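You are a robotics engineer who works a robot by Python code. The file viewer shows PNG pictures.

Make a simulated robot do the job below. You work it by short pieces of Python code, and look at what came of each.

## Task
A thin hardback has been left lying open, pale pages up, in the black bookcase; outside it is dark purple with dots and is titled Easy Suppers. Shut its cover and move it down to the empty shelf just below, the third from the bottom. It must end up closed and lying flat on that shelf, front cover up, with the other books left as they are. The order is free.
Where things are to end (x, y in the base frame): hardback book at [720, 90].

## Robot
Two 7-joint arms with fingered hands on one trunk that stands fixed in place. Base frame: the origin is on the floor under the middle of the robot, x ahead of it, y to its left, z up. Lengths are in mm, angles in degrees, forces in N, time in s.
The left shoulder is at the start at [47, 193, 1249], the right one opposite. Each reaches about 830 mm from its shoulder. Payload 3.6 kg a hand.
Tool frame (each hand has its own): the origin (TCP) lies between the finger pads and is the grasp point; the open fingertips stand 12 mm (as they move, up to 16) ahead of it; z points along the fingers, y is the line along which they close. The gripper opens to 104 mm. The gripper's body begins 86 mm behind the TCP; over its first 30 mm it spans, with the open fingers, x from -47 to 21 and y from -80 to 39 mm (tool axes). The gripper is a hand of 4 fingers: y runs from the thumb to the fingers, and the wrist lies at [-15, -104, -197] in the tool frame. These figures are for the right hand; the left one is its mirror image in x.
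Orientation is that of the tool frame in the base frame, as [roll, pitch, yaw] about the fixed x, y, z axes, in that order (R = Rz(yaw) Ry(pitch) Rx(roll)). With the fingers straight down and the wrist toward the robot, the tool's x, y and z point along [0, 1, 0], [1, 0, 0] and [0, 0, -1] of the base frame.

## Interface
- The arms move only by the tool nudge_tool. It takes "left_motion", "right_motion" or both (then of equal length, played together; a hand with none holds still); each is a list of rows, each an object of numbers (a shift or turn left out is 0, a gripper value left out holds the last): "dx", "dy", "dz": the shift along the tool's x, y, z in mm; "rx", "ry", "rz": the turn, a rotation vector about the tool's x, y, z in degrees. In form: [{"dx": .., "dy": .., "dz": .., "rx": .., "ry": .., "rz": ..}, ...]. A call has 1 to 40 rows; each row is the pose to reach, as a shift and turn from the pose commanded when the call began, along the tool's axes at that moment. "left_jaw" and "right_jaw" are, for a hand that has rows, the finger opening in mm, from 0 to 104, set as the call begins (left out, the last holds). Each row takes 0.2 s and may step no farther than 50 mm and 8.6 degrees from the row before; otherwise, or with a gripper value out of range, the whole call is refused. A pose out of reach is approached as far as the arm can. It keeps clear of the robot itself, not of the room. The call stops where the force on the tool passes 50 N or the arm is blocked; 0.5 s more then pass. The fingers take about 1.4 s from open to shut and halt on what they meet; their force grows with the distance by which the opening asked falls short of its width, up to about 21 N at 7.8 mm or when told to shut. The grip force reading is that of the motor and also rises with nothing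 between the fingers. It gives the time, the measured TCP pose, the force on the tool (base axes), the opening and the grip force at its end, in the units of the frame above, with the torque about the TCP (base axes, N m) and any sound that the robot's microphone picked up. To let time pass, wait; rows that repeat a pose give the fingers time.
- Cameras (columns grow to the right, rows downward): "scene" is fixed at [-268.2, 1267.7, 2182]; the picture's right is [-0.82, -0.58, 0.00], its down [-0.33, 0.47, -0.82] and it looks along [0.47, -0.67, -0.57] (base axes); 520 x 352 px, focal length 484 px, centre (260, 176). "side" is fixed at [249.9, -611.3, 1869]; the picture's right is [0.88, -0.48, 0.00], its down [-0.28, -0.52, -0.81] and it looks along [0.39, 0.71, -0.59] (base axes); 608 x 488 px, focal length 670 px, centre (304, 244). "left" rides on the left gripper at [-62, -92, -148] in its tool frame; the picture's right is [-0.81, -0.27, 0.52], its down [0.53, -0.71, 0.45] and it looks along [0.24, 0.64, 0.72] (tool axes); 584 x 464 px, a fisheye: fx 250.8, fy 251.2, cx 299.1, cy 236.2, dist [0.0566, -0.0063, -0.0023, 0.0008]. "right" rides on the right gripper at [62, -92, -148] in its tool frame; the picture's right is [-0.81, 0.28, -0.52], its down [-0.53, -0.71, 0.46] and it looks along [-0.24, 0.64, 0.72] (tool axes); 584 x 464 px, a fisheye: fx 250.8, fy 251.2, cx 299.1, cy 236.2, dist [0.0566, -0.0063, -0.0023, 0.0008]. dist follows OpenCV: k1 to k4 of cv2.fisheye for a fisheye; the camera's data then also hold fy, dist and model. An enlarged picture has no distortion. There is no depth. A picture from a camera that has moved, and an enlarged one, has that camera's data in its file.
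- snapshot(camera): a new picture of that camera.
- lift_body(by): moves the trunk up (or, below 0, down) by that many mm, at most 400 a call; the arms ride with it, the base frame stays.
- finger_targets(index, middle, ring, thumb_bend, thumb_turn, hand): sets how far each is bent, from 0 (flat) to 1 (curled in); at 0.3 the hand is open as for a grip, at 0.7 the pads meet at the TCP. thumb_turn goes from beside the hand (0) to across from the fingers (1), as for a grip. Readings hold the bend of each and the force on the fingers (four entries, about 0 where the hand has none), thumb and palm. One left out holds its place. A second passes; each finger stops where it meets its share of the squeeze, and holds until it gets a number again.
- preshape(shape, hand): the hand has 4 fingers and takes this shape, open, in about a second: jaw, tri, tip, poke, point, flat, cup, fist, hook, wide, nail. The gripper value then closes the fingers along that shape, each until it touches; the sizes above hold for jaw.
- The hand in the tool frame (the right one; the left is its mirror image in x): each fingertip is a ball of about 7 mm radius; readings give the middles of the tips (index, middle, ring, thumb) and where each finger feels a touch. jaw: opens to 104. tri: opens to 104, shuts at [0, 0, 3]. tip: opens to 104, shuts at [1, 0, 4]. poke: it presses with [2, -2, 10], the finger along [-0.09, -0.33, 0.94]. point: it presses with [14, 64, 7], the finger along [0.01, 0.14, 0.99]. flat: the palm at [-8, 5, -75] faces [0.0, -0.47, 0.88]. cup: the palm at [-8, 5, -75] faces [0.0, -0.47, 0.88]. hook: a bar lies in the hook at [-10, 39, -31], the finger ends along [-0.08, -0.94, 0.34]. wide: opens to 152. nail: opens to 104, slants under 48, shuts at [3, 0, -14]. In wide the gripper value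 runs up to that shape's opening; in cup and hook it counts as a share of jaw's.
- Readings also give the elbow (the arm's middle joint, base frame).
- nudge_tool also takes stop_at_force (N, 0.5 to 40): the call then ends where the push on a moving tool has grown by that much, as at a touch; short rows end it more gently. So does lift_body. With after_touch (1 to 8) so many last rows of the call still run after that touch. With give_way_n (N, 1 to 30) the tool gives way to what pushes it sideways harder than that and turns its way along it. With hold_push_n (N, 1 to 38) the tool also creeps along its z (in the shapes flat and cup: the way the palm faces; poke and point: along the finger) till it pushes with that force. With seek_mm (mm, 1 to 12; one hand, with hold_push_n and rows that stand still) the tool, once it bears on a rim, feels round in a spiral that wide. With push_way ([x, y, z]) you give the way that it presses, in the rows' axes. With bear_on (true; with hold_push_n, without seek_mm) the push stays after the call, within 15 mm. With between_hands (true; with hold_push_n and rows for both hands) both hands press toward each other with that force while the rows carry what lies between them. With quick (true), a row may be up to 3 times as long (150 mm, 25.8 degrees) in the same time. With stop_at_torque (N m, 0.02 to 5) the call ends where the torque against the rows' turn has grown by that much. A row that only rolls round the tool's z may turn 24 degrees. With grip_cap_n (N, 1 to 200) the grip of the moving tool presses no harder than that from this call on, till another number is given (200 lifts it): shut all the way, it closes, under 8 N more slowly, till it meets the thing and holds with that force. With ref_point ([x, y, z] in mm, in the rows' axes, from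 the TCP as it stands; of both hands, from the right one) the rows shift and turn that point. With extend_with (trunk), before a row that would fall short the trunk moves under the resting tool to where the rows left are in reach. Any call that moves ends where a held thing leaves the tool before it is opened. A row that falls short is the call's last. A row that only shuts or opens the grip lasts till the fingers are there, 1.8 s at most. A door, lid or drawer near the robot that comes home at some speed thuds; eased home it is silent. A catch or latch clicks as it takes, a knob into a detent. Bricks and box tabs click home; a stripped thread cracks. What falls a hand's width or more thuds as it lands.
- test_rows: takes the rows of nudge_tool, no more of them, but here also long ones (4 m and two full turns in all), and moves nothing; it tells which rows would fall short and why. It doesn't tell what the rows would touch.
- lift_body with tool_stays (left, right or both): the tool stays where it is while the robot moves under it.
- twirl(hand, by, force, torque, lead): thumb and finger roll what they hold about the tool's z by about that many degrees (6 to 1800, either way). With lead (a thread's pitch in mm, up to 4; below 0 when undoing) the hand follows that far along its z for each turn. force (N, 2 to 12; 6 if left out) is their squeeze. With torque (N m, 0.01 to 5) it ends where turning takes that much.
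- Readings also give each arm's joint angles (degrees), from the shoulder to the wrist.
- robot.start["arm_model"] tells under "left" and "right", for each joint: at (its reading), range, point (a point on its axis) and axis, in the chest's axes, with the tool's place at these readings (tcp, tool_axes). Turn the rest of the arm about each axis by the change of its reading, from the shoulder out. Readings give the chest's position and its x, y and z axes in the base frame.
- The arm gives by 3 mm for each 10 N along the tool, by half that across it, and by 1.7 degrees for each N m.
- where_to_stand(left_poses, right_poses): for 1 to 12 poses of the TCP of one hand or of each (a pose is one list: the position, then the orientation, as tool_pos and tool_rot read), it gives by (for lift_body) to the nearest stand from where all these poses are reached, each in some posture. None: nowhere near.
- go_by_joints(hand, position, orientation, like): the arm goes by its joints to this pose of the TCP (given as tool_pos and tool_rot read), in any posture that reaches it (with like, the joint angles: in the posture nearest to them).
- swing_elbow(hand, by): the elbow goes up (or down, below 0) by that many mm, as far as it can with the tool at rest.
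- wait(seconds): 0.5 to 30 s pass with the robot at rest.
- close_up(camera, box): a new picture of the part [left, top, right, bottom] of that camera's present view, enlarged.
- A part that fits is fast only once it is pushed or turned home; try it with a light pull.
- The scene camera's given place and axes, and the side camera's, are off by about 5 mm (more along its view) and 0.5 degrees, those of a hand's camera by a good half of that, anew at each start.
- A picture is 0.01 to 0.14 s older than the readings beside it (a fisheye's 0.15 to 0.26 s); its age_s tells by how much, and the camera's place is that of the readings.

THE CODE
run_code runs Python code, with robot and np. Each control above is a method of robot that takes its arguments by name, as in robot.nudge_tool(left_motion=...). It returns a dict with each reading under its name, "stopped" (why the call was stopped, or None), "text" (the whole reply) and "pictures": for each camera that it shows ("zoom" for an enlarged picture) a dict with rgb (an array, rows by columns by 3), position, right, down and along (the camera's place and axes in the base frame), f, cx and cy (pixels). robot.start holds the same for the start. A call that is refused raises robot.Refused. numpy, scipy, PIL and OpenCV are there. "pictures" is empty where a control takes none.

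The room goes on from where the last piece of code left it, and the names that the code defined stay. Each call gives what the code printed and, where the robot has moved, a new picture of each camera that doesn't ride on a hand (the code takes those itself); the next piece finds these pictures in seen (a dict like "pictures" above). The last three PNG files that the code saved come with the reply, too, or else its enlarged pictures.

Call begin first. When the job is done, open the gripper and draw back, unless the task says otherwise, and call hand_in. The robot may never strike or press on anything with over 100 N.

Request:
begin()

```text
The code runs in /workdir/runs/start0.
time: 0.0
left_tool_pos: [461.6, 212.8, 1489.1]
left_tool_rot: [-180.0, 0.0, 90.0]
left_contact_force: [0.0, -0.4, -0.1]
left_moment: [0.01, 0.01, -0.01]
left_grip_width: 103.7
left_gripper_force: 0.2
left_shape: jaw
left_bend: [0.3, 0.3, 0.3, 0.3, 0.97]
left_finger forces: [0.0, 0.0, 0.0, 0.0, 0.0, 0.0]
left_fingertips: [[-5.8, 57.5, 3.0], [12.0, 58.7, 3.3], [27.5, 60.6, 0.1], [0.1, -59.4, 2.1]]
left_joint angles: [155.5, 33.9, -72.9, 65.0, -92.6, 113.1, -148.2]
left_elbow: [233.0, 344.0, 1453.4]
right_tool_pos: [410.4, -91.0, 1490.1]
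right_tool_rot: [-179.9, -0.1, 89.8]
right_contact_force: [-0.1, 0.2, 0.1]
right_moment: [0.0, 0.0, 0.0]
right_grip_width: 103.6
right_gripper_force: 0.1
right_shape: jaw
right_bend: [0.3, 0.3, 0.3, 0.3, 0.97]
right_finger forces: [0.0, 0.1, 0.0, 0.1, 0.1, 0.0]
right_fingertips: [[6.0, 58.0, 4.0], [-11.6, 58.9, 4.1], [-28.9, 59.6, 0.0], [0.2, -59.2, 2.1]]
right_joint angles: [158.3, 24.0, -71.5, 73.5, 94.3, -115.2, 52.4]
right_elbow: [236.8, -292.5, 1478.0]
trunk travel left (down, up): [-475.0, 61.0]
chest position: [28.6, -0.7, 1255.2]
chest axes: [[0.9416, -0.0002, -0.3368], [0.0002, 1.0, 0.0], [0.3368, -0.0001, 0.9416]]
at 0 s; pictures: scene, side
```

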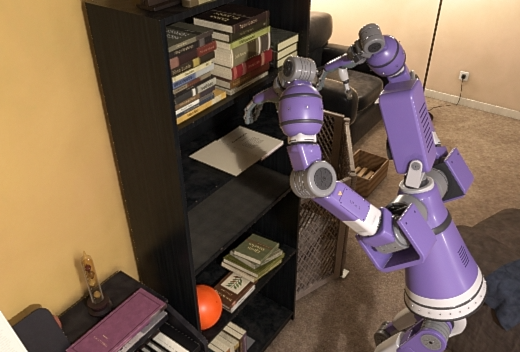

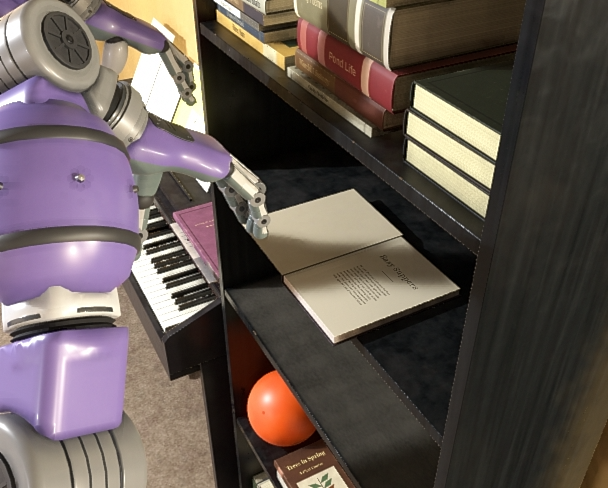

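```python
import json
print(robot.start.keys())
print(robot.start["arm_model"])
for k,v in robot.start["pictures"].items():
    print(k,{a:b for a,b in v.items() if a!='rgb'})
z1=robot.close_up(camera="side",box=[220,160,480,370])
z2=robot.close_up(camera="scene",box=[170,100,310,200])
print(z1['text'])
```

```text
dict_keys(['stopped', 'text', 'time', 'left_tool_pos', 'left_tool_rot', 'left_contact_force', 'left_moment', 'left_grip_width', 'left_gripper_force', 'left_shape', 'left_bend', 'left_finger forces', 'left_fingertips', 'left_joint angles', 'left_elbow', 'right_tool_pos', 'right_tool_rot', 'right_contact_force', 'right_moment', 'right_grip_width', 'right_gripper_force', 'right_shape', 'right_bend', 'right_finger forces', 'right_fingertips', 'right_joint angles', 'right_elbow', 'trunk travel left (down, up)', 'chest position', 'chest axes', 'pictures', 'arm_model'])
{'left': {'at': [155.54, 33.86, -72.88, 65.01, -92.55, 113.07, -148.17], 'range': [[-66.0, 170.0], [-23.0, 147.0], [-147.0, 147.0], [2.0, 144.0], [-164.0, 164.0], [-115.0, 115.0], [-172.0, 172.0]], 'point': [[20.0, 124.6, 0.0], [20.0, 192.6, 0.0], [52.2, 244.8, 70.7], [125.9, 343.3, 253.5], [144.9, 323.2, 346.1], [165.0, 228.4, 516.3], [210.9, 228.4, 486.1]], 'axis': [[0.0, -1.0, 0.0], [-0.9103, 0.0, 0.414], [-0.3438, -0.5572, -0.7559], [0.9379, -0.2444, -0.2464], [-0.1022, 0.484, -0.8691], [0.2895, 0.8503, 0.4395], [-0.8355, 0.0005, 0.5495]], 'slides': [False, False, False, False, False, False, False], 'tcp': [329.7, 213.3, 365.8], 'tool_axes': [[-0.0003, 1.0, -0.0015], [0.9416, 0.0008, 0.3366], [0.3366, -0.0013, -0.9416]]}, 'right': {'at': [158.33, 23.95, -71.47, 73.55, 94.27, -115.17, 52.44], 'range': [[-66.0, 170.0], [-23.0, 147.0], [-147.0, 147.0], [2.0, 144.0], [-164.0, 164.0], [-115.0, 115.0],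 [-172.0, 172.0]], 'point': [[20.0, -124.6, 0.0], [20.0, -192.6, 0.0], [51.6, -230.6, 79.5], [120.8, -294.0, 278.8], [126.8, -246.5, 362.8], [116.7, -106.3, 499.2], [162.6, -106.3, 468.9]], 'axis': [[0.0, -1.0, 0.0], [0.9293, 0.0, -0.3692], [0.3374, -0.406, 0.8493], [-0.9288, -0.2905, 0.2301], [-0.0514, 0.7161, 0.6961], [0.4351, -0.6114, 0.661], [0.8354, 0.0004, -0.5496]], 'slides': [False, False, False, False, False, False, False], 'tcp': [281.4, -91.1, 348.6], 'tool_axes': [[0.0009, 1.0, 0.0021], [0.9417, -0.0015, 0.3365], [0.3365, 0.0017, -0.9417]]}}
scene {'position': array([-268.2, 1267.7, 2182. ]), 'right': array([-0.8157, -0.5784,  0.    ]), 'down': array([-0.3305,  0.4661, -0.8207]), 'along': array([ 0.4747, -0.6695, -0.5713]), 'f': 483.6, 'cx': 260.0, 'cy': 176.0, 'age_s': 0.116}
right {'position': array([ 318. ,  -29.5, 1638.3]), 'right': array([ 0.2745, -0.8118,  0.5153]), 'down': array([-0.7137, -0.5311, -0.4566]), 'along': array([ 0.6445, -0.2424, -0.7252]), 'f': 250.8, 'cx': 299.1, 'cy': 236.2, 'fy': 251.2, 'dist': array([ 0.0566, -0.0063, -0.0023,  0.0008]), 'model': 'fisheye', 'age_s': 0.206}
left {'position': array([ 369. ,  151.1, 1638.2]), 'right': array([-0.2751, -0.8113, -0.5158]), 'down': array([-0.7147,  0.5315, -0.4548]), 'along': array([ 0.6431,  0.2435, -0.726 ]), 'f': 250.8, 'cx': 299.1, 'cy': 236.2, 'fy': 251.2, 'dist': array([ 0.0566, -0.0063, -0.0023,  0.0008]), 'model': 'fisheye', 'age_s': 0.209}
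side {'position': array([ 249.9, -611.3, 1869. ]), 'right': array([ 0.8792, -0.4764,  0.    ]), 'down': array([-0.2805, -0.5178, -0.8082]), 'along': array([ 0.385 ,  0.7106, -0.5889]), 'f': 670.4, 'cx': 304.0, 'cy': 244.0, 'age_s': 0.127}
2.32 times; it has an f, cx and cy of its own
at 0 s; pictures: 002_zoom.png, 003_zoom.png
```

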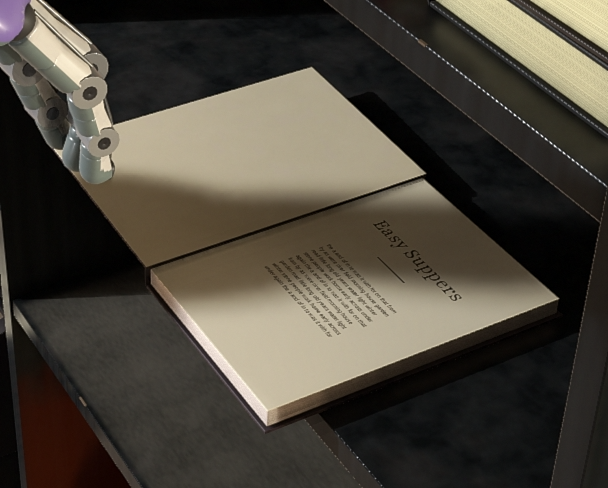

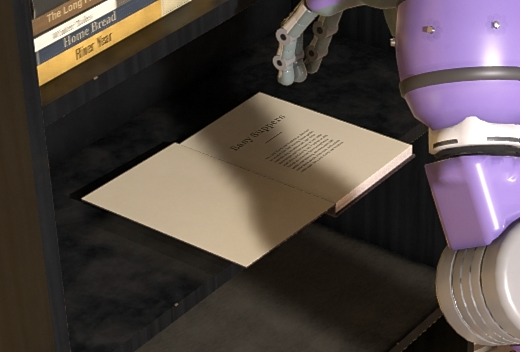

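```python
import cv2
from PIL import Image, ImageDraw
from scipy.spatial.transform import Rotation as Rot
np.set_printoptions(precision=1,suppress=True)
def ray(p,u,v):
    if p.get('model')=='fisheye':
        K=np.array([[p['f'],0,p['cx']],[0,p['fy'],p['cy']],[0,0,1.]])
        x,y=cv2.fisheye.undistortPoints(np.array([[[u,v]]],float),K,np.array(p['dist'],float))[0,0]
    else:
        x=(u-p['cx'])/p['f'];y=(v-p['cy'])/p['f']
    d=x*np.array(p['right'])+y*np.array(p['down'])+np.array(p['along'])
    return np.array(p['position'],float),d/np.linalg.norm(d)
def proj(p,X):
    d=np.array(X,float)-p['position']
    c=np.array([d@p['right'],d@p['down'],d@p['along']])
    if p.get('model')=='fisheye':
        r=np.hypot(c[0],c[1]);th=np.arctan2(r,c[2]);k=p['dist']
        td=th*(1+k[0]*th**2+k[1]*th**4+k[2]*th**6+k[3]*th**8)
        return np.array([p['cx']+p['f']*td*c[0]/r,p['cy']+p['fy']*td*c[1]/r])
    return np.array([p['cx']+p['f']*c[0]/c[2],p['cy']+p['f']*c[1]/c[2]])
def tri(*obs):
    A=np.zeros((3,3));b=np.zeros(3);rs=[]
    for p,u,v in obs:
        o,d=ray(p,u,v);M=np.eye(3)-np.outer(d,d);A+=M;b+=M@o;rs.append((o,M))
    X=np.linalg.solve(A,b)
    return X,[round(float(np.linalg.norm(M@(X-o))),1) for o,M in rs]
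def onplane(p,u,v,ax,val):
    o,d=ray(p,u,v);t=(val-o[ax])/d[ax];return o+t*d
def save(p,name,scale=1,gamma=1):
    a=p['rgb'].astype(float)/255
    a=(a**gamma*255).astype(np.uint8)
    im=Image.fromarray(a)
    if scale!=1: im=im.resize((int(im.width*scale),int(im.height*scale)),Image.LANCZOS)
    im.save(name)
Z1=z1['pictures']['zoom'];Z2=z2['pictures']['zoom']
for n,a,b in [('cover far-left',(311,67),(81,199)),('cover far spine',(426,175),(177,142)),('page far right',(559,298),(260,92)),('page near right',(268,411),(412,145)),('near spine',(146,266),(335,204)),('back cover near right',(267,431),(415,156))]:
    print(n,tri((Z1,*a),(Z2,*b)))
L=robot.snapshot(camera='left')['pictures']['left'];R=robot.snapshot(camera='right')['pictures']['right']
save(L,'L.png',1.5,0.6);save(R,'R.png',1.5,0.6)
save(robot.start['pictures']['scene'],'S.png',2,0.5)
```

```text
cover far-left (array([ 791.6,  222.1, 1255.7]), [9.6, 9.6])
cover far spine (array([ 790. ,   71.8, 1251.1]), [9.8, 9.8])
page far right (array([ 787.4,  -71.9, 1248.7]), [10.3, 10.3])
page near right (array([ 581.4,  -70.5, 1248.4]), [9.3, 9.3])
near spine (array([ 579. ,   76.2, 1250.7]), [9.1, 9.1])
back cover near right (array([ 579.2,  -72.7, 1234.8]), [10.1, 10.1])
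at 0 s; pictures: L.png, R.png, S.png
```

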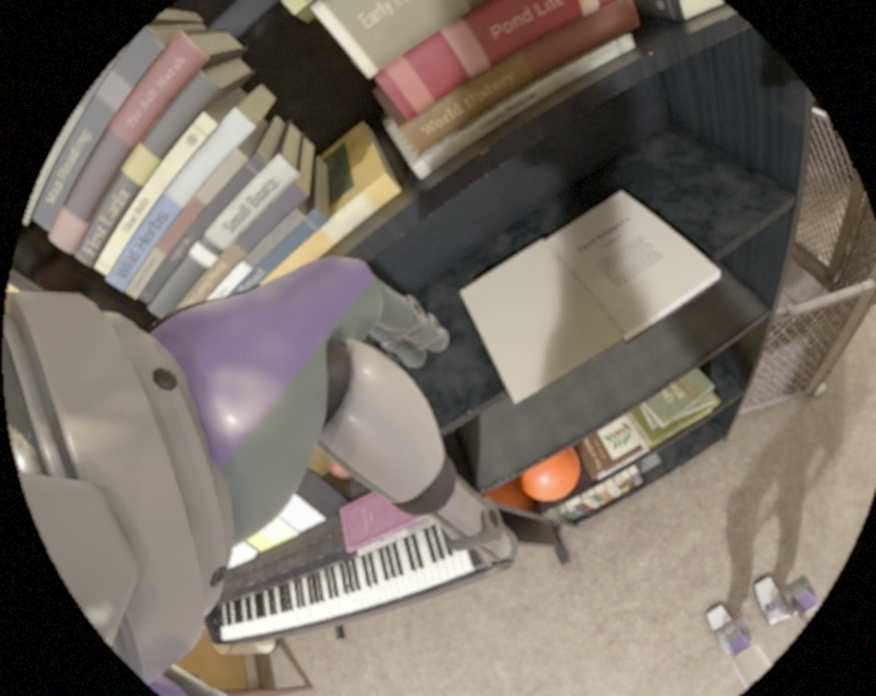

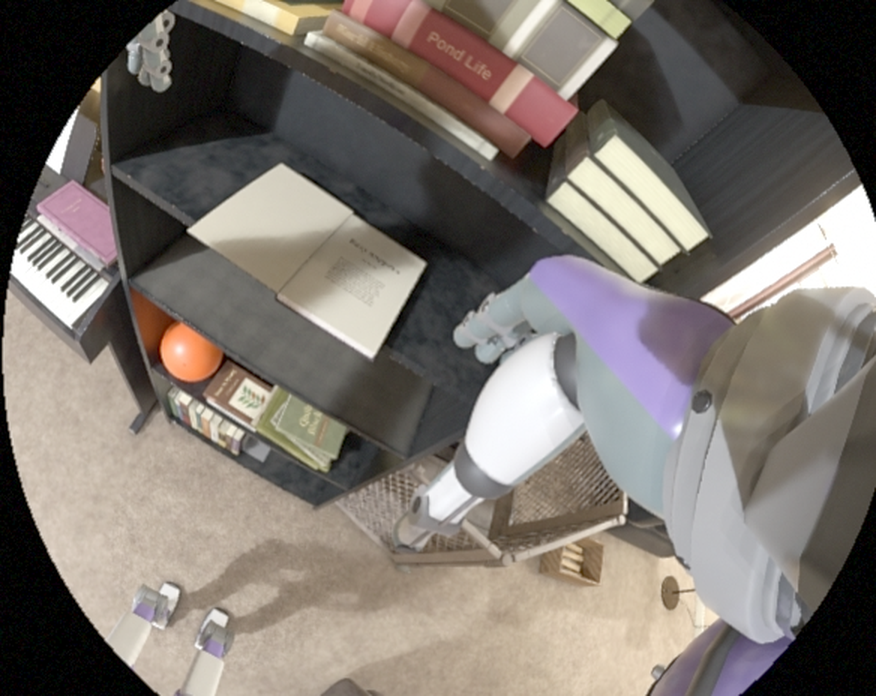

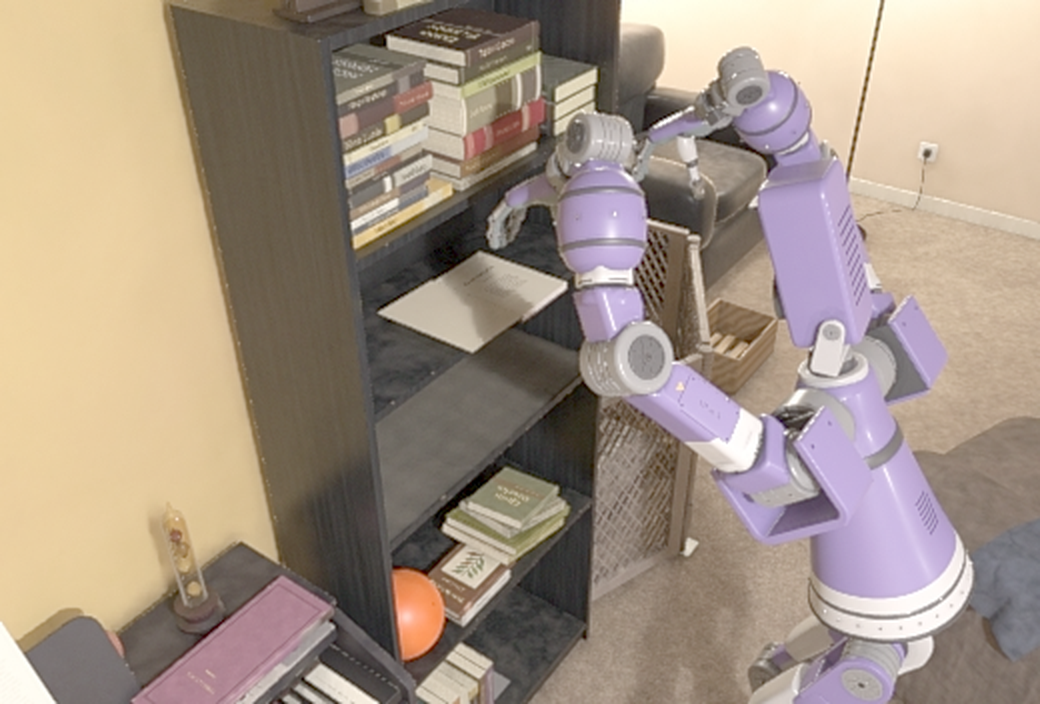

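```python
zl=robot.close_up(camera='left',box=[290,110,510,290])['pictures']['zoom']
zr=robot.close_up(camera='right',box=[100,90,310,260])['pictures']['zoom']
print({a:b for a,b in zl.items() if a!='rgb'},zl['rgb'].shape)
print({a:b for a,b in zr.items() if a!='rgb'},zr['rgb'].shape)
save(zl,'L.png',1.5,0.6);save(zr,'R.png',1.5,0.6)
save(robot.start['pictures']['side'],'S.png',2,0.5)
```

```text
{'position': array([ 369. ,  151.1, 1638.2]), 'right': array([-0.3, -0.8, -0.5]), 'down': array([-0.7,  0.5, -0.5]), 'along': array([ 0.6,  0.2, -0.7]), 'f': 482.5, 'cx': 18.6, 'cy': 394.6, 'age_s': 0.209} (584, 584, 3)
{'position': array([ 318. ,  -29.5, 1638.3]), 'right': array([ 0.3, -0.8,  0.5]), 'down': array([-0.7, -0.5, -0.5]), 'along': array([ 0.6, -0.2, -0.7]), 'f': 504.0, 'cx': 559.5, 'cy': 467.7, 'age_s': 0.206} (584, 584, 3)
at 0 s; pictures: L.png, R.png, S.png
```

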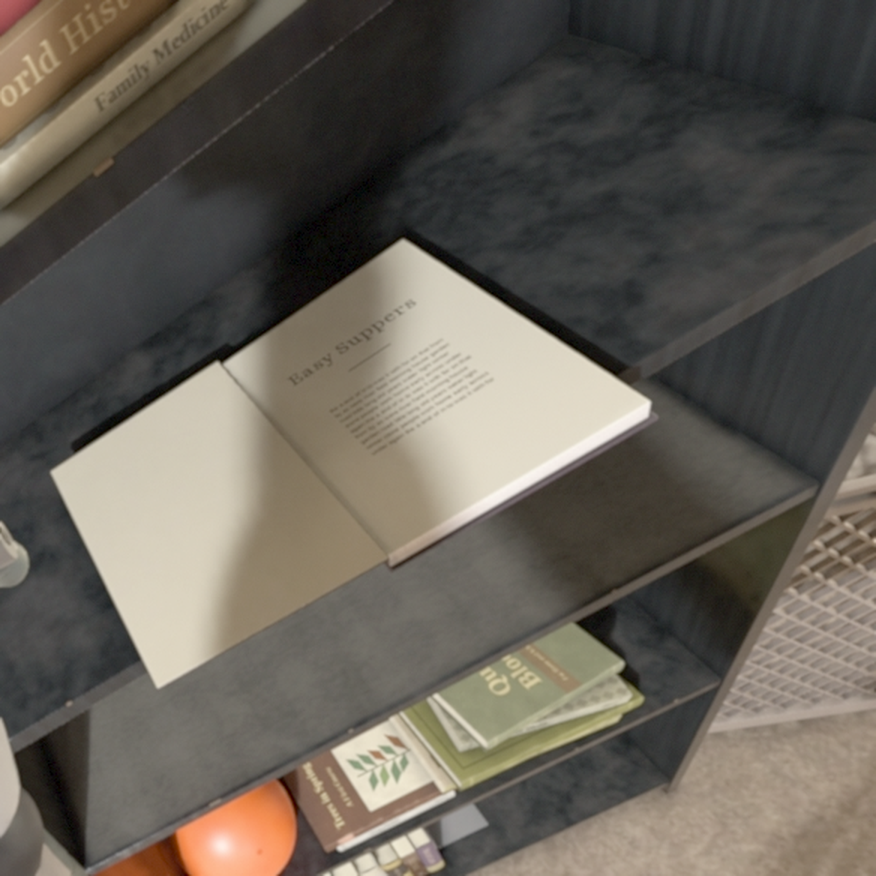

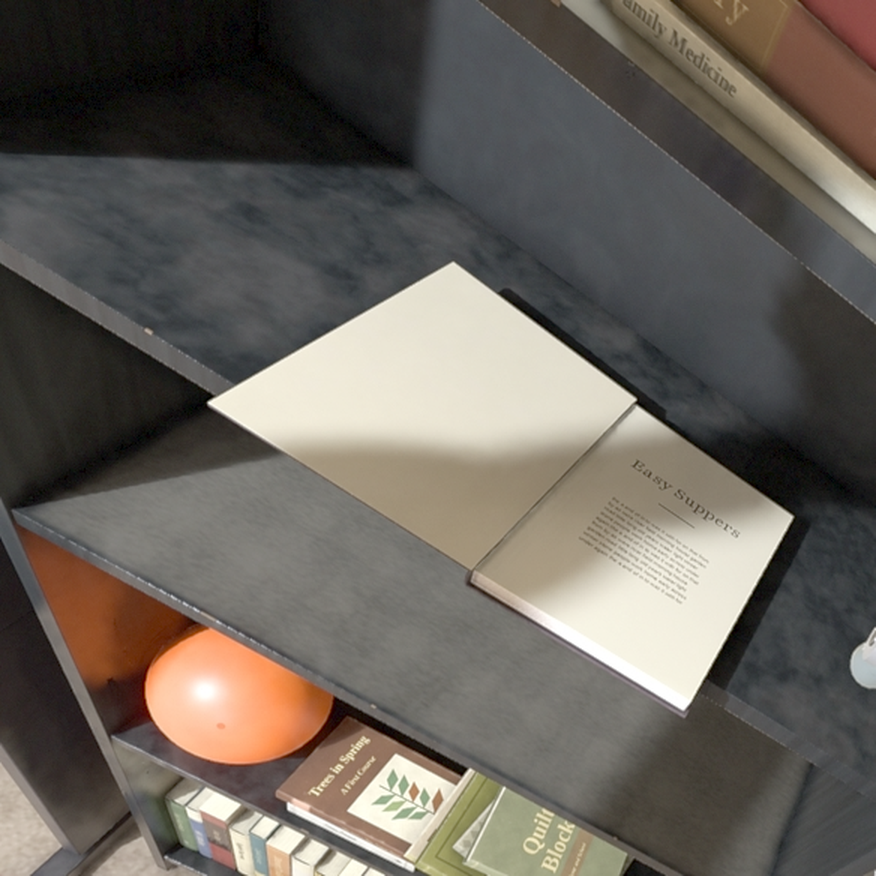

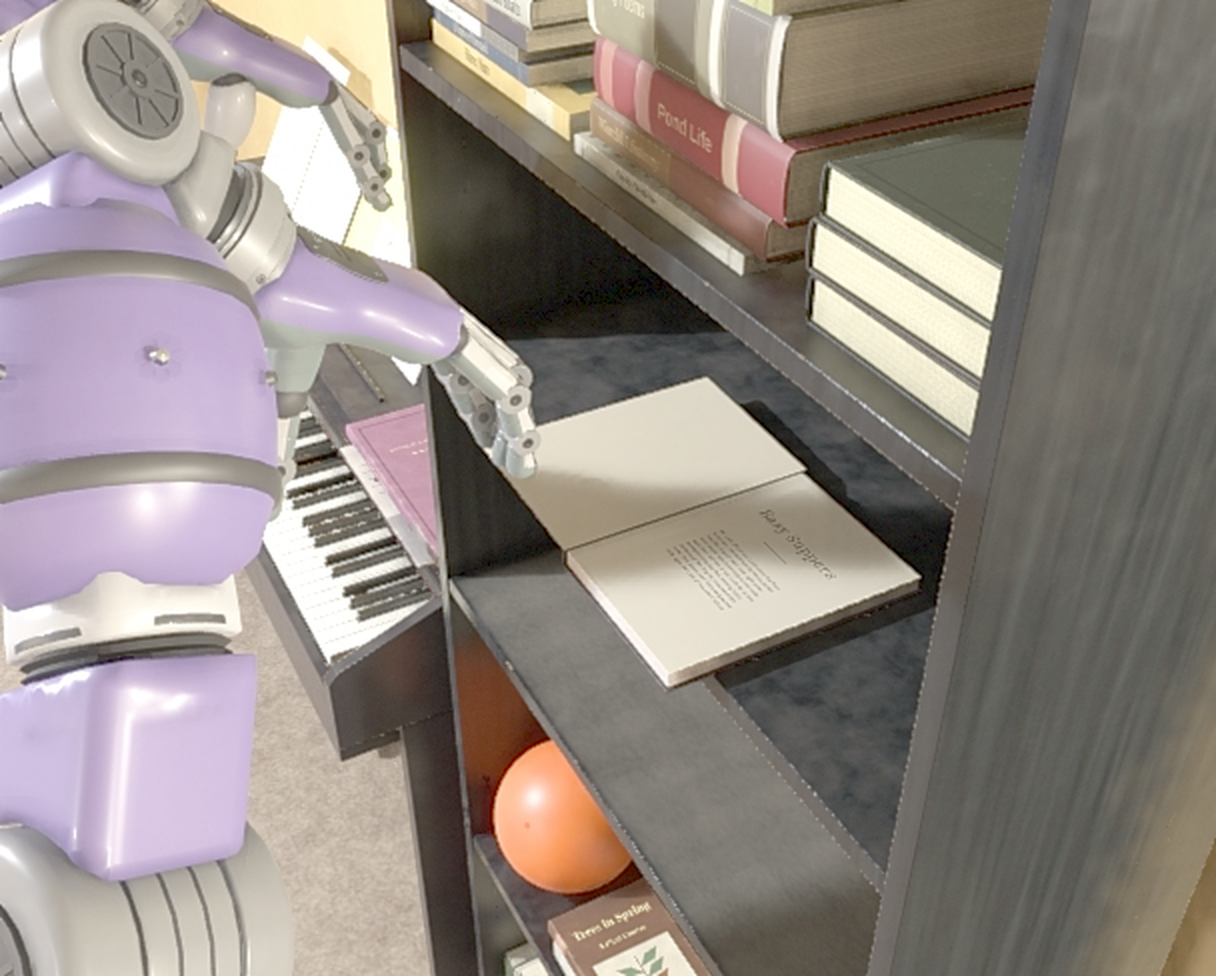

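```python
S0=robot.start['pictures']['side'];C0=robot.start['pictures']['scene']
def h(p,u,v,s): return (p,u/s,v/s)
pts={
'cover far-left':[h(zl,51,472,1.5),h(zr,453,262,1.5),(Z1,311,67),(Z2,81,199)],
'cover near-left':[h(zl,158,688,1.5),h(zr,208,403,1.5),(Z2,246,267)],
'cover far spine':[h(zl,218,361,1.5),h(zr,636,402,1.5),(Z1,426,175),(Z2,177,142)],
'page far right':[h(zl,404,238,1.5),h(zr,794,517,1.5),(Z1,559,298),(Z2,260,92)],
'page near right':[h(zl,651,403,1.5),h(zr,686,702,1.5),(Z1,268,411),(Z2,412,145)],
'back near right':[h(zl,659,417,1.5),h(zr,685,715,1.5),(Z1,267,431),(Z2,415,156)],
'back near spine':[h(zl,391,569,1.5),h(zr,469,583,1.5),(Z1,147,284),(Z2,335,217)],
'shelf4 mark':[h(zl,70,704,1.5),h(zr,149,331,1.5),(Z2,176,305)],
'shelf5 mark':[h(zl,104,167,1.5),h(zr,556,3,1.5),(Z2,96,77),(Z1,424,45)],
'shelf3 left front':[h(zl,86,868,1.5),h(zr,14,511,1.5),h(S0,451,580,2)],
'shelf3 mark':[h(zl,352,731,1.5),h(zr,346,707,1.5)],
}
for n,o in pts.items():
    print(n,tri(*o[:2]),tri(*o))
```

```text
cover far-left (array([ 803.8,  225.5, 1254.6]), [1.3, 1.3]) (array([ 793.8,  222.5, 1258.4]), [3.2, 4.7, 6.1, 13.0])
cover near-left (array([ 589. ,  223.9, 1255.2]), [2.5, 2.5]) (array([ 582.8,  221.9, 1254.8]), [3.9, 7.6, 11.0])
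cover far spine (array([ 800.4,   75.9, 1251.9]), [0.4, 0.4]) (array([ 792.2,   74.2, 1254. ]), [4.4, 3.9, 6.3, 13.6])
page far right (array([ 793. ,  -67.3, 1254.9]), [1.4, 1.4]) (array([ 790.3,  -69.2, 1251.7]), [3.5, 5.8, 6.3, 14.7])
page near right (array([ 585.6,  -64.8, 1257.8]), [1.9, 1.9]) (array([ 585.2,  -68.1, 1250.3]), [2.3, 6.9, 4.9, 13.9])
back near right (array([ 584.6,  -69. , 1245.1]), [2.9, 2.9]) (array([ 583.5,  -71.6, 1237.3]), [1.9, 8.2, 5.0, 15.1])
back near spine (array([ 589.,   76., 1239.]), [2.7, 2.7]) (array([ 583.9,   75.9, 1237.6]), [2.8, 7.7, 4.8, 14.6])
shelf4 mark (array([ 625.9,  287.8, 1231.8]), [2.6, 2.6]) (array([ 618.8,  284.9, 1232.5]), [3.9, 7.8, 11.0])
shelf5 mark (array([ 627. ,  112.7, 1510.4]), [0.2, 0.2]) (array([ 808.2,  134.9, 1387.9]), [58.3, 77.3, 41.5, 56.8])
shelf3 left front (array([628.8, 433.5, 940.4]), [1.4, 1.4]) (array([624. , 427.7, 952.1]), [1.6, 2.3, 0.7])
shelf3 mark (array([600.2, 141.1, 995.5]), [4.1, 4.1]) (array([600.2, 141.1, 995.5]), [4.1, 4.1])
at 0 s; pictures: none, as the robot has not moved
```

```python
from scipy.optimize import least_squares
AM=robot.start['arm_model']
state=dict(robot.start)
def upd(r):
    for k,v in r.items():
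        if k not in('pictures','text'): state[k]=v
    return r
def RM(rpy): return Rot.from_euler('xyz',rpy,degrees=True).as_matrix()
def RPY(R): return Rot.from_matrix(R).as_euler('xyz',degrees=True)
def fk(hand,q,st=None):
    st=st or state
    m=AM[hand];R=np.eye(3);t=np.zeros(3);P=[]
    for i in range(7):
        a=np.array(m['axis'][i]);a=a/np.linalg.norm(a);p=np.array(m['point'][i])
        P.append(R@p+t)
        Ri=Rot.from_rotvec(a*np.radians(q[i]-m['at'][i])).as_matrix()
        t=R@(p-Ri@p)+t;R=R@Ri
    C=np.array(st['chest axes']).T;c=np.array(st['chest position'])
    return C@(R@np.array(m['tcp'])+t)+c, C@R@np.array(m['tool_axes']).T,[C@p+c for p in P]
def ik(hand,pos,R,q0,w=0.05,st=None,qref=None):
    rg=np.array(AM[hand]['range']);mid=rg.mean(1) if qref is None else np.array(qref);half=(rg[:,1]-rg[:,0])/2
    def f(q):
        p,Rq,_=fk(hand,q,st)
        return np.r_[p-pos,200*Rot.from_matrix(R.T@Rq).as_rotvec(),w*10*((q-mid)/half)**3]
    s=least_squares(f,np.clip(q0,rg[:,0]+1,rg[:,1]-1),bounds=(rg[:,0],rg[:,1]))
    return s.x,np.linalg.norm(s.fun[:6])
for hd in('left','right'):
    print(fk(hd,state[hd+'_joint angles'])[0],state[hd+'_tool_pos'])
def Rfwd(roll=0,pitch=0,yaw=0):
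    # fingers along +x, tool y up; roll about +x; pitch>0 = pointing down; yaw about z
    B=np.array([[0,1,0],[0,0,1],[1,0,0.]]).T
    return Rot.from_euler('z',yaw,degrees=True).as_matrix()@Rot.from_euler('y',pitch,degrees=True).as_matrix()@Rot.from_euler('x',roll,degrees=True).as_matrix()@B
rng=np.random.default_rng(0)
def sols(hand,pos,R,n=14,st=None):
    rg=np.array(AM[hand]['range']);out=[]
    for i in range(n):
        q,e=ik(hand,np.array(pos,float),R,rng.uniform(rg[:,0],rg[:,1]),w=0.3,st=st)
        if e<2 and not any(np.abs(q-o).max()<25 for o in out): out.append(q)
    return out
for hd,pos,R in [('left',[605,190,1253],Rfwd(-180)),('left',[605,76,1365],Rfwd(-90)),('left',[605,-30,1280],Rfwd(-10)),('left',[600,5,1245],Rfwd(0)),('right',[600,5,1245],Rfwd(0))]:
    print(hd,pos)
    for q in sols(hd,pos,R): print('   ',q,'elbow',fk(hd,q)[2][3])
```

```text
[ 462.5  213.1 1488.2] [461.6, 212.8, 1489.1]
[ 411.2  -92.5 1488.4] [410.4, -91.0, 1490.1]
left [605, 190, 1253]
    [ 121.4   51.1  -83.7  113.8 -124.5   77.    65.3] elbow [ 260.6  416.6 1296. ]
    [ -29.4  133.    59.7  113.9 -116.6   59.    76.6] elbow [ 231.9  402.8 1388.7]
    [ 120.    51.   -82.   113.8   55.1  -77.8 -115.3] elbow [ 261.9  416.3 1291.6]
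    [ 73.7 -17.2   9.7 113.9 161.6 110.9 -16.5] elbow [ 306.6  104.3 1095.6]
left [605, 76, 1365]
    [ 152.5    8.8 -122.4   99.    48.7 -103.8 -155.3] elbow [ 287.1  215.4 1449.1]
    [ 79.1 -10.9 -31.7  99.  123.6  97.  -59.1] elbow [ 321.3  117.6 1115.5]
    [ 80.   -9.5 -33.1  99.  -54.8 -98.4 121.9] elbow [ 324.7  124.7 1118.8]
    [ 151.6    9.4 -121.2   99.  -132.4  104.7   23.9] elbow [ 289.8  218.1 1445.4]
left [605, -30, 1280]
    [ 70.7   8.1 -57.8  99.8 -68.6 -66.1  86.6] elbow [ 299.9  211.4 1063.8]
    [ 67.6   6.  -54.   99.8 109.   62.4 -94.9] elbow [ 291.   201.1 1051.5]
left [600, 5, 1245]
    [ 63.1  16.2 -54.2 105.7 -71.2 -56.3  82.7] elbow [ 270.5  256.1 1037.9]
    [ 60.2  14.  -50.5 105.7 107.   52.7 -98.7] elbow [ 261.8  245.5 1026.3]
right [600, 5, 1245]
    [ 61.2  12.7 -51.9 104.4 106.6  53.8 -98.7] elbow [ 265.8 -239.3 1028.6]
    [ 64.3  14.8 -55.8 104.4 -71.4 -57.7  82.7] elbow [ 275.2 -250.  1040.9]
at 0 s; pictures: none, as the robot has not moved
```

```python
for hd,pos,R in [('right',[605,190,1253],Rfwd(-150)),('right',[605,157,1334],Rfwd(-120)),('right',[605,76,1365],Rfwd(-90)),('right',[605,-30,1280],Rfwd(-30)),('right',[650,5,1245],Rfwd(0)),('right',[420,90,1245],Rfwd(0)),('right',[400,-100,1300],Rfwd(-90)),('left',[450,330,1330],Rfwd(0,0,-30))]:
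    print(hd,pos)
    for q in sols(hd,pos,R): print('   ',q,'elbow',fk(hd,q)[2][3])
```

```text
right [605, 190, 1253]
    [120.8  -6.5 -84.1  76.1  46.3 -71.3 -75.1] elbow [ 347.8 -129.5 1310.7]
    [ 126.9   -6.2  -91.6   76.1 -127.5   66.4  109.4] elbow [ 340.9 -130.7 1338.6]
right [605, 157, 1334]
    [ 121.8    6.2  -76.8   87.7 -137.4   59.9  125.9] elbow [ 352.3 -199.  1320.6]
    [119.    5.5 -73.3  87.7  40.8 -62.  -56.7] elbow [ 355.1 -195.3 1307.3]
right [605, 76, 1365]
    [106.   20.1 -60.7 103.5  27.5 -52.4 -36.3] elbow [ 349.4 -276.8 1243.3]
right [605, -30, 1280]
    [ 68.5  28.2 -49.3 113.8 -45.3 -38.6  47.7] elbow [ 274.7 -321.5 1075. ]
    [-55.8 145.7  62.7 113.8 -39.8 -75.2  92.2] elbow [ 314.4 -347.8 1303.6]
    [  88.1   37.3  -73.8  113.8  132.8   53.2 -113. ] elbow [ 296.9 -360.  1158.4]
    [  45.5  -15.7   -7.4  113.8 -151.3   24.4  112. ] elbow [ 203.9 -105.3  991.7]
right [650, 5, 1245]
    [ 71.1  13.8 -58.   92.4 -71.5 -56.4  91.7] elbow [ 298.3 -243.8 1067.8]
    [ 66.5  10.7 -51.4  92.4 104.6  50.8 -90.3] elbow [ 286.6 -228.9 1049.3]
right [420, 90, 1245]
    [ 50.2   0.5 -70.3 123.  -84.7 -70.   57.7] elbow [ 214.3 -168.6  984.4]
    [  48.5   -0.1  -69.3  123.    94.5   68.2 -122.4] elbow [ 207.  -165.7  980.3]
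right [400, -100, 1300]
left [450, 330, 1330]
    [ 39.8  21.6  41.8 121.1 100.7 -50.5 -38.2] elbow [165.2 324.8 990.2]
    [ -11.5   66.7   41.9  121.1 -133.7  -23.8 -142.5] elbow [  11.7  486.3 1147.2]
    [ 76.3 104.5 -67.2 121.   79.4  50.7  15.3] elbow [  10.   500.6 1286.7]
    [  2.4  58.9  36.  121.   16.8  18.1  63.3] elbow [  26.5  467.9 1101.6]
    [  91.4  103.5  -79.5  121.  -103.3  -46.7 -163.6] elbow [   6.7  502.  1267.5]
at 0 s; pictures: none, as the robot has not moved
```

```python
from scipy.spatial.transform import Slerp
def pose(hand): return np.array(state[hand+'_tool_pos'],float),RM(state[hand+'_tool_rot'])
def rows_for(hand,wps,step=25,astep=6,start=None):
    p0,R0=start or pose(hand);rows=[];pp,Rp=p0,R0
    for p,R in wps:
        p=pp if p is None else np.array(p,float);R=Rp if R is None else R
        ang=np.degrees(Rot.from_matrix(Rp.T@R).magnitude())
        n=max(1,int(np.ceil(max(np.linalg.norm(p-pp)/step,ang/astep)-1e-6)))
        sl=Slerp([0,1],Rot.from_matrix([Rp,R]))
        for i in range(1,n+1):
            t=i/n;pi=pp+(p-pp)*t;Ri=sl(t).as_matrix()
            d=R0.T@(pi-p0);rv=np.degrees(Rot.from_matrix(R0.T@Ri).as_rotvec())
            rows.append(dict(dx=float(d[0]),dy=float(d[1]),dz=float(d[2]),rx=float(rv[0]),ry=float(rv[1]),rz=float(rv[2])))
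        pp,Rp=p,R
    return rows
def show(r,hand):
    print('t',r.get('time'),'stopped:',r.get('stopped'))
    for k in['tool_pos','tool_rot','contact_force','moment','grip_width','gripper_force','finger forces','fingertips','joint angles','elbow']:
        print('  ',k,r.get(hand+'_'+k))
def move(hand,wps,step=25,astep=6,jaw=None,hold=0,quiet=False,**kw):
    rows=rows_for(hand,wps,step,astep);rows+= [rows[-1]]*hold
    a={hand+'_motion':rows}
    if jaw is not None:a[hand+'_jaw']=jaw
    r=upd(robot.nudge_tool(**a,**kw))
    if not quiet: show(r,hand)
    return r
def test(hand,wps,step=25,astep=6):
    r=robot.test_rows(**{hand+'_motion':rows_for(hand,wps,step,astep)});print(r['text']);return r
def snap(cam): return robot.snapshot(camera=cam)['pictures'][cam]
def zoom(cam,box): return robot.close_up(camera=cam,box=box)['pictures']['zoom']
test('left',[([430,400,1430],Rfwd(0,65,-15))])
test('right',[([440,-60,1380],Rfwd(0,50,0)),([500,0,1300],Rfwd(-60,0,0)),([520,60,1300],Rfwd(-90,0,0))],step=30,astep=8)
```

```text
left hand would fall short: row 8 (row 8: joint 7 at its end (1 is at the shoulder); short by 10.0 mm and 2.0 degrees; another posture of the arm reaches the last pose; with extend_with the robot looks for a place from which the rows are in reach)
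left fingertips at the last pose, as now bent (base frame): [[480.0, 381.0, 1452.0], [486.0, 397.0, 1451.0], [490.0, 413.0, 1455.0], [379.0, 414.0, 1403.0]]
every row is in reach
right fingertips at the last pose, as now bent (base frame): [[523.0, 118.0, 1293.0], [524.0, 119.0, 1310.0], [520.0, 119.0, 1327.0], [522.0, 1.0, 1299.0]]
at 0 s; pictures: scene, side
```

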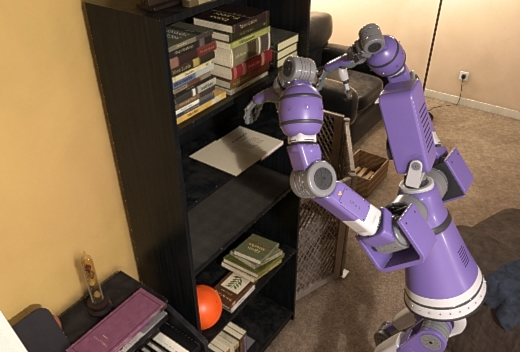

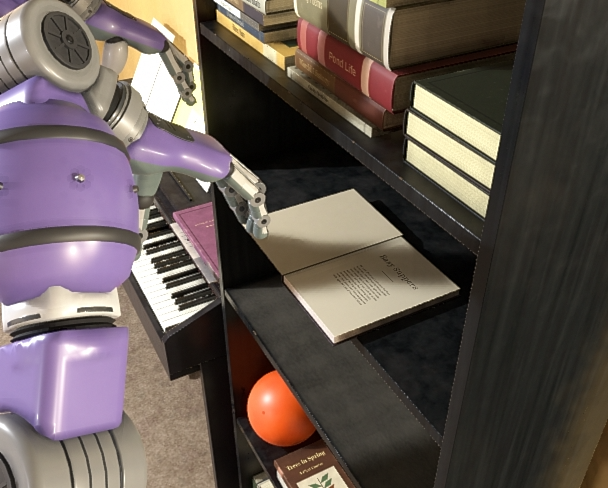

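```python
def campred(hand,p,R):
    s=-1 if hand=='left' else 1
    base=dict(robot.start['pictures'][hand]);base.pop('rgb')
    p0=np.array(robot.start[hand+'_tool_pos']);R0=RM(robot.start[hand+'_tool_rot'])
    base['position']=np.array(p)+R@R0.T@(base['position']-p0)
    for k in('right','down','along'): base[k]=R@R0.T@base[k]
    return base
for p,R in [([480,400,1300],Rfwd(0,30,-30)),([480,420,1280],Rfwd(0,45,-20)),([500,400,1270],Rfwd(-20,45,-25))]:
    c=campred('left',p,R);print(p,c['position'],[proj(c,X) for X in([585,224,1253],[585,76,1400],[585,-70,1253],[795,76,1253])])
    for q in sols('left',p,R):
        q0=np.array(state['left_joint angles'])
        path=np.array([fk('left',q0+(q-q0)*t)[0] for t in np.linspace(0,1,20)])
        print('   ',q,'elbow',fk('left',q)[2][3],path.min(0),path.max(0))
    test('left',[(p,R)])
```

```text
[480, 400, 1300] [ 297.2  434.3 1294.4] [array([417.4, 256.5]), array([423.2, 142.4]), array([505.6, 185. ]), array([409.4, 246.7])]
    [ 72.5 106.3 -51.5 103.3  23.9  30.3  78.1] elbow [   6.2  497.8 1302.6] [ 462.5  186.1 1300. ] [ 520.5  400.  1488.2]
    [ 39.9  50.1  37.1 103.3 100.6 -63.2 -29.1] elbow [ 134.   442.6 1081.5] [ 401.4   51.8 1300. ] [ 584.9  485.6 1690. ]
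    [  42.5  118.1  -37.5  103.3 -124.9  -41.5 -124.7] elbow [  17.9  475.4 1378.6] [ 462.5  213.1 1289.5] [ 635.8  518.  1488.2]
    [-15.5  75.5  58.1 103.3 -33.6  32.5 124.3] elbow [  28.9  500.2 1195.3] [ 462.5  159.5 1265.5] [ 579.8  431.  1488.2]
left hand would fall short: row 9, 10, 11, 12 (row 9: joint 7 at its end (1 is at the shoulder); short by 17.0 mm and 4.0 degrees; another posture of the arm reaches the last pose; with extend_with the robot looks for a place from which the rows are in reach)
left fingertips at the last pose, as now bent (base frame): [[504.0, 379.0, 1349.0], [514.0, 393.0, 1349.0], [520.0, 410.0, 1352.0], [456.0, 414.0, 1248.0]]
[480, 420, 1280] [ 298.3  420.5 1320. ] [array([423. , 196.7]), array([429. ,  72.3]), array([515.3, 120.1]), array([413.3, 177.7])]
    [158.5   5.4 111.4 106.5 116.4 101.6  56.6] elbow [ 258.5  248.5 1473.1] [ -89.9   72.3 1265.4] [ 480.   565.4 1603.3]
    [ 26.2  65.6  38.1 106.5  94.  -58.  -14.9] elbow [  83.   483.4 1139.2] [ 432.8   77.4 1280. ] [ 561.   518.8 1645.1]
    [  39.   127.4  -35.3  106.5 -129.3  -28.  -114.9] elbow [  11.5  449.9 1422.6] [ 462.5  213.1 1269.7] [ 615.1  560.7 1488.2]
    [ 54.5 116.2 -37.1 106.5  11.8  20.1  96.5] elbow [  -3.   479.6 1361.9] [ 462.5  199.2 1280. ] [ 537.8  420.5 1488.2]
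left hand would fall short: row 10, 11, 12 (row 10: joint 7 at its end (1 is at the shoulder); short by 16.0 mm and 3.0 degrees; another posture of the arm reaches the last pose; with extend_with the robot looks for a place from which the rows are in reach)
left fingertips at the last pose, as now bent (base frame): [[518.0, 400.0, 1319.0], [525.0, 415.0, 1319.0], [529.0, 432.0, 1322.0], [442.0, 434.0, 1237.0]]
[500, 400, 1270] [ 324.3  383.  1328.8] [array([445.5, 215.5]), array([491.9,  77.2]), array([571.4, 158.5]), array([445.5, 184.8])]
    [ 44.8 118.5 -30.6 111.9  38.4   7.2  87.7] elbow [  12.5  473.1 1382.3] [ 462.5  184.3 1270. ] [ 525.5  403.1 1488.2]
    [  -2.2   77.    49.4  111.9  -92.9   38.8 -164.9] elbow [  47.   500.9 1196.1] [ 462.5  203.2 1233.1] [ 565.   419.2 1488.2]
    [154.9  -1.5 112.2 111.9 124.7  96.2  72.6] elbow [ 275.5  210.7 1462.6] [ -86.2   60.  1265.4] [ 500.   561.3 1599.3]
    [ 104.3  100.1  -68.8  111.9  -83.    23.9 -165.8] elbow [  20.7  503.8 1261.6] [ 462.5  213.1 1270. ] [ 555.6  399.9 1488.2]
    [ 19.8  70.   35.2 111.9  82.1 -48.7  13.7] elbow [  71.6  490.8 1157.6] [ 448.7   82.3 1270. ] [ 559.7  480.6 1609.5]
    [  66.2   26.2   39.7  111.9 -128.1  100.2  172. ] elbow [ 260.1  346.2 1077.6] [ 462.5  127.8 1270. ] [ 571.   400.  1488.2]
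every row is in reach
left fingertips at the last pose, as now bent (base frame): [[544.0, 395.0, 1308.0], [548.0, 411.0, 1304.0], [550.0, 429.0, 1303.0], [457.0, 398.0, 1229.0]]
at 0 s; pictures: scene, side
```

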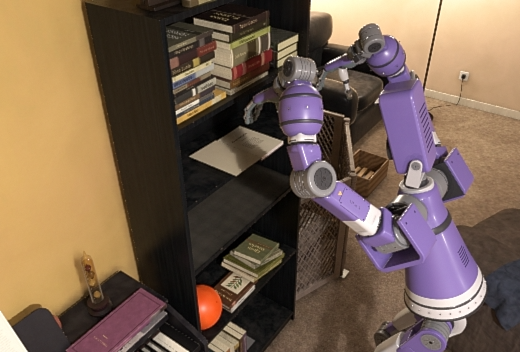

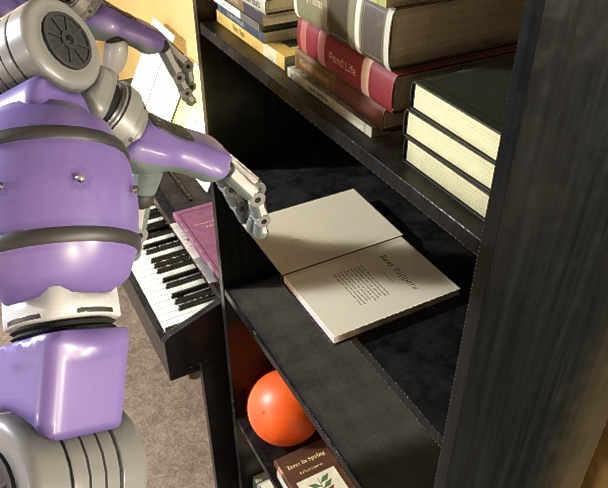

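```python
r=move('left',[([490,400,1270],Rfwd(-20,45,-25))],step=22,astep=5)
r=move('right',[([440,-60,1380],Rfwd(0,50,0)),([490,0,1300],Rfwd(-60,0,0)),([510,60,1300],Rfwd(-90,0,0))],step=25,astep=6)
r=upd(robot.preshape(shape='tip',hand='right'));show(r,'right')
L=snap('left');R_=snap('right');save(L,'L.png',1.5,0.6);save(R_,'R.png',1.5,0.6)
```

```text
t 3.4 stopped: None
   tool_pos [490.2, 398.4, 1271.0]
   tool_rot [136.7, 14.0, 79.3]
   contact_force [0.4, -0.8, 0.7]
   moment [0.0, 0.05, 0.01]
   grip_width 103.7
   gripper_force 0.1
   finger forces [0.0, 0.0, 0.0, 0.0, 0.1, 0.0]
   fingertips [[-5.8, 57.5, 3.0], [12.0, 58.7, 3.3], [27.5, 60.6, 0.1], [0.1, -59.4, 2.1]]
   joint angles [116.0, 101.1, -78.5, 113.6, -84.2, 26.1, -165.5]
   elbow [13.8, 505.5, 1251.3]
t 8.8 stopped: None
   tool_pos [508.2, 59.7, 1300.3]
   tool_rot [-36.3, 89.8, -36.1]
   contact_force [-0.5, -0.2, -0.2]
   moment [0.0, 0.0, -0.01]
   grip_width 103.8
   gripper_force 0.0
   finger forces [0.0, 0.0, 0.0, 0.0, 0.0, 0.0]
   fingertips [[6.0, 58.0, 4.0], [-11.6, 58.9, 4.1], [-28.9, 59.6, 0.0], [0.2, -59.2, 2.1]]
   joint angles [151.2, 26.3, -117.7, 129.3, 6.2, -55.0, 32.8]
   elbow [276.4, -307.3, 1429.6]
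t 9.8 stopped: None
   tool_pos [509.5, 60.3, 1300.3]
   tool_rot [48.7, 89.8, 48.9]
   contact_force [0.1, 0.5, -0.8]
   moment [0.04, 0.01, 0.02]
   grip_width 98.0
   gripper_force 0.1
   finger forces [0.0, 0.0, 0.0, 0.1, 0.0, 0.0]
   fingertips [[-0.2, 57.8, 1.6], [-10.0, -2.2, -46.6], [-24.6, -6.7, -50.9], [0.2, -59.2, 2.1]]
   joint angles [151.1, 26.3, -117.7, 129.3, 6.1, -55.2, 32.9]
   elbow [276.4, -307.3, 1429.6]
at 12 s; pictures: scene, side, L.png, R.png
```

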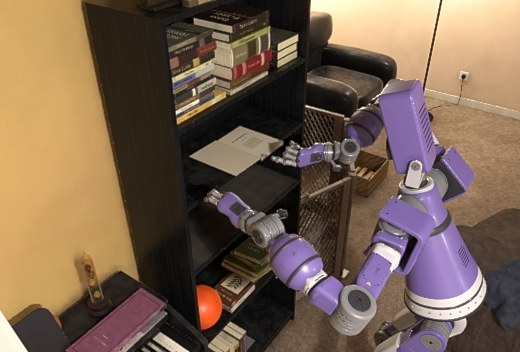

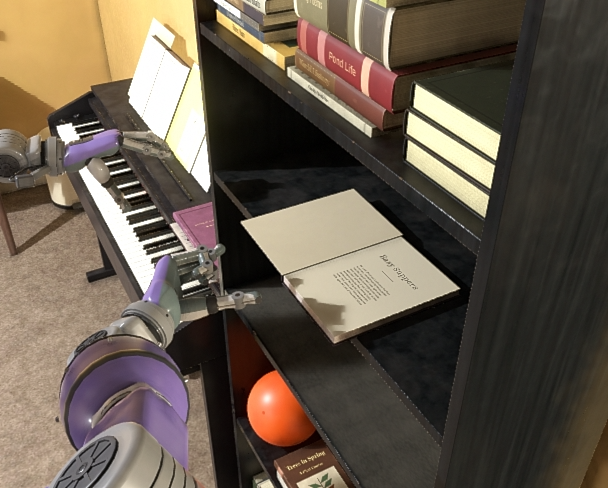

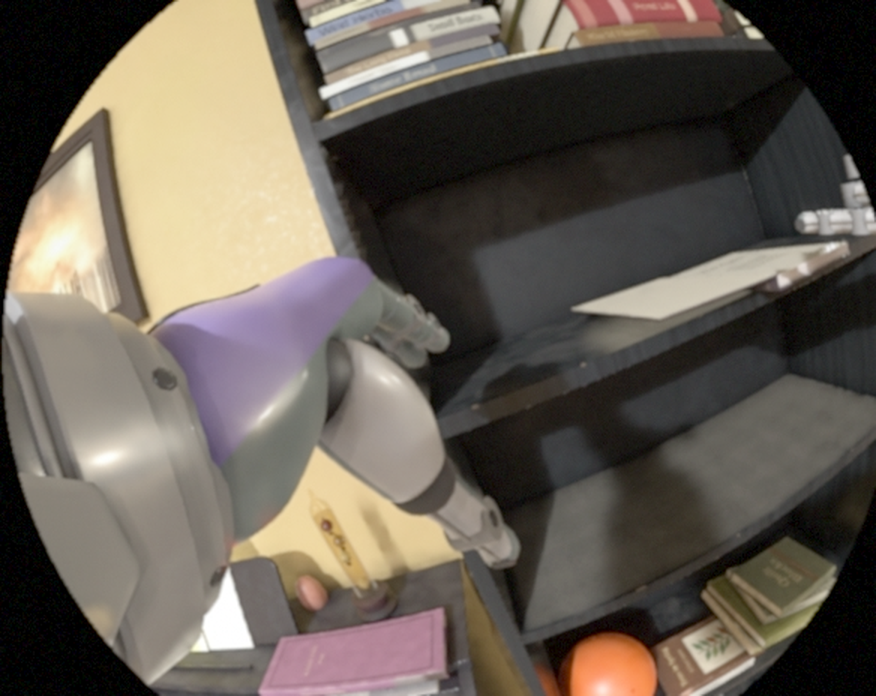

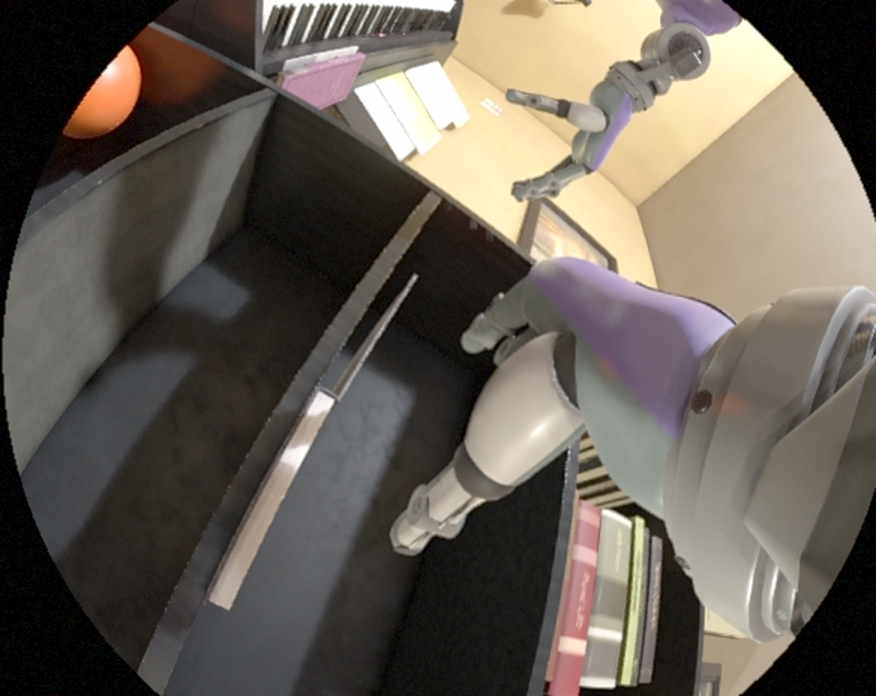

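```python
zr2=zoom('right',[180,160,320,300]);zr3=zoom('right',[110,250,280,420]);zl2=zoom('left',[370,110,580,260])
save(zr2,'a.png',1.5,0.6);save(zr3,'b.png',1.5,0.6);save(zl2,'c.png',1.5,0.6)
print(zr2['position'],zl2['position'])
```

```text
[ 359.9  -33.3 1237.3] [ 314.7  381.  1330.4]
at 15 s; pictures: a.png, b.png, c.png
```

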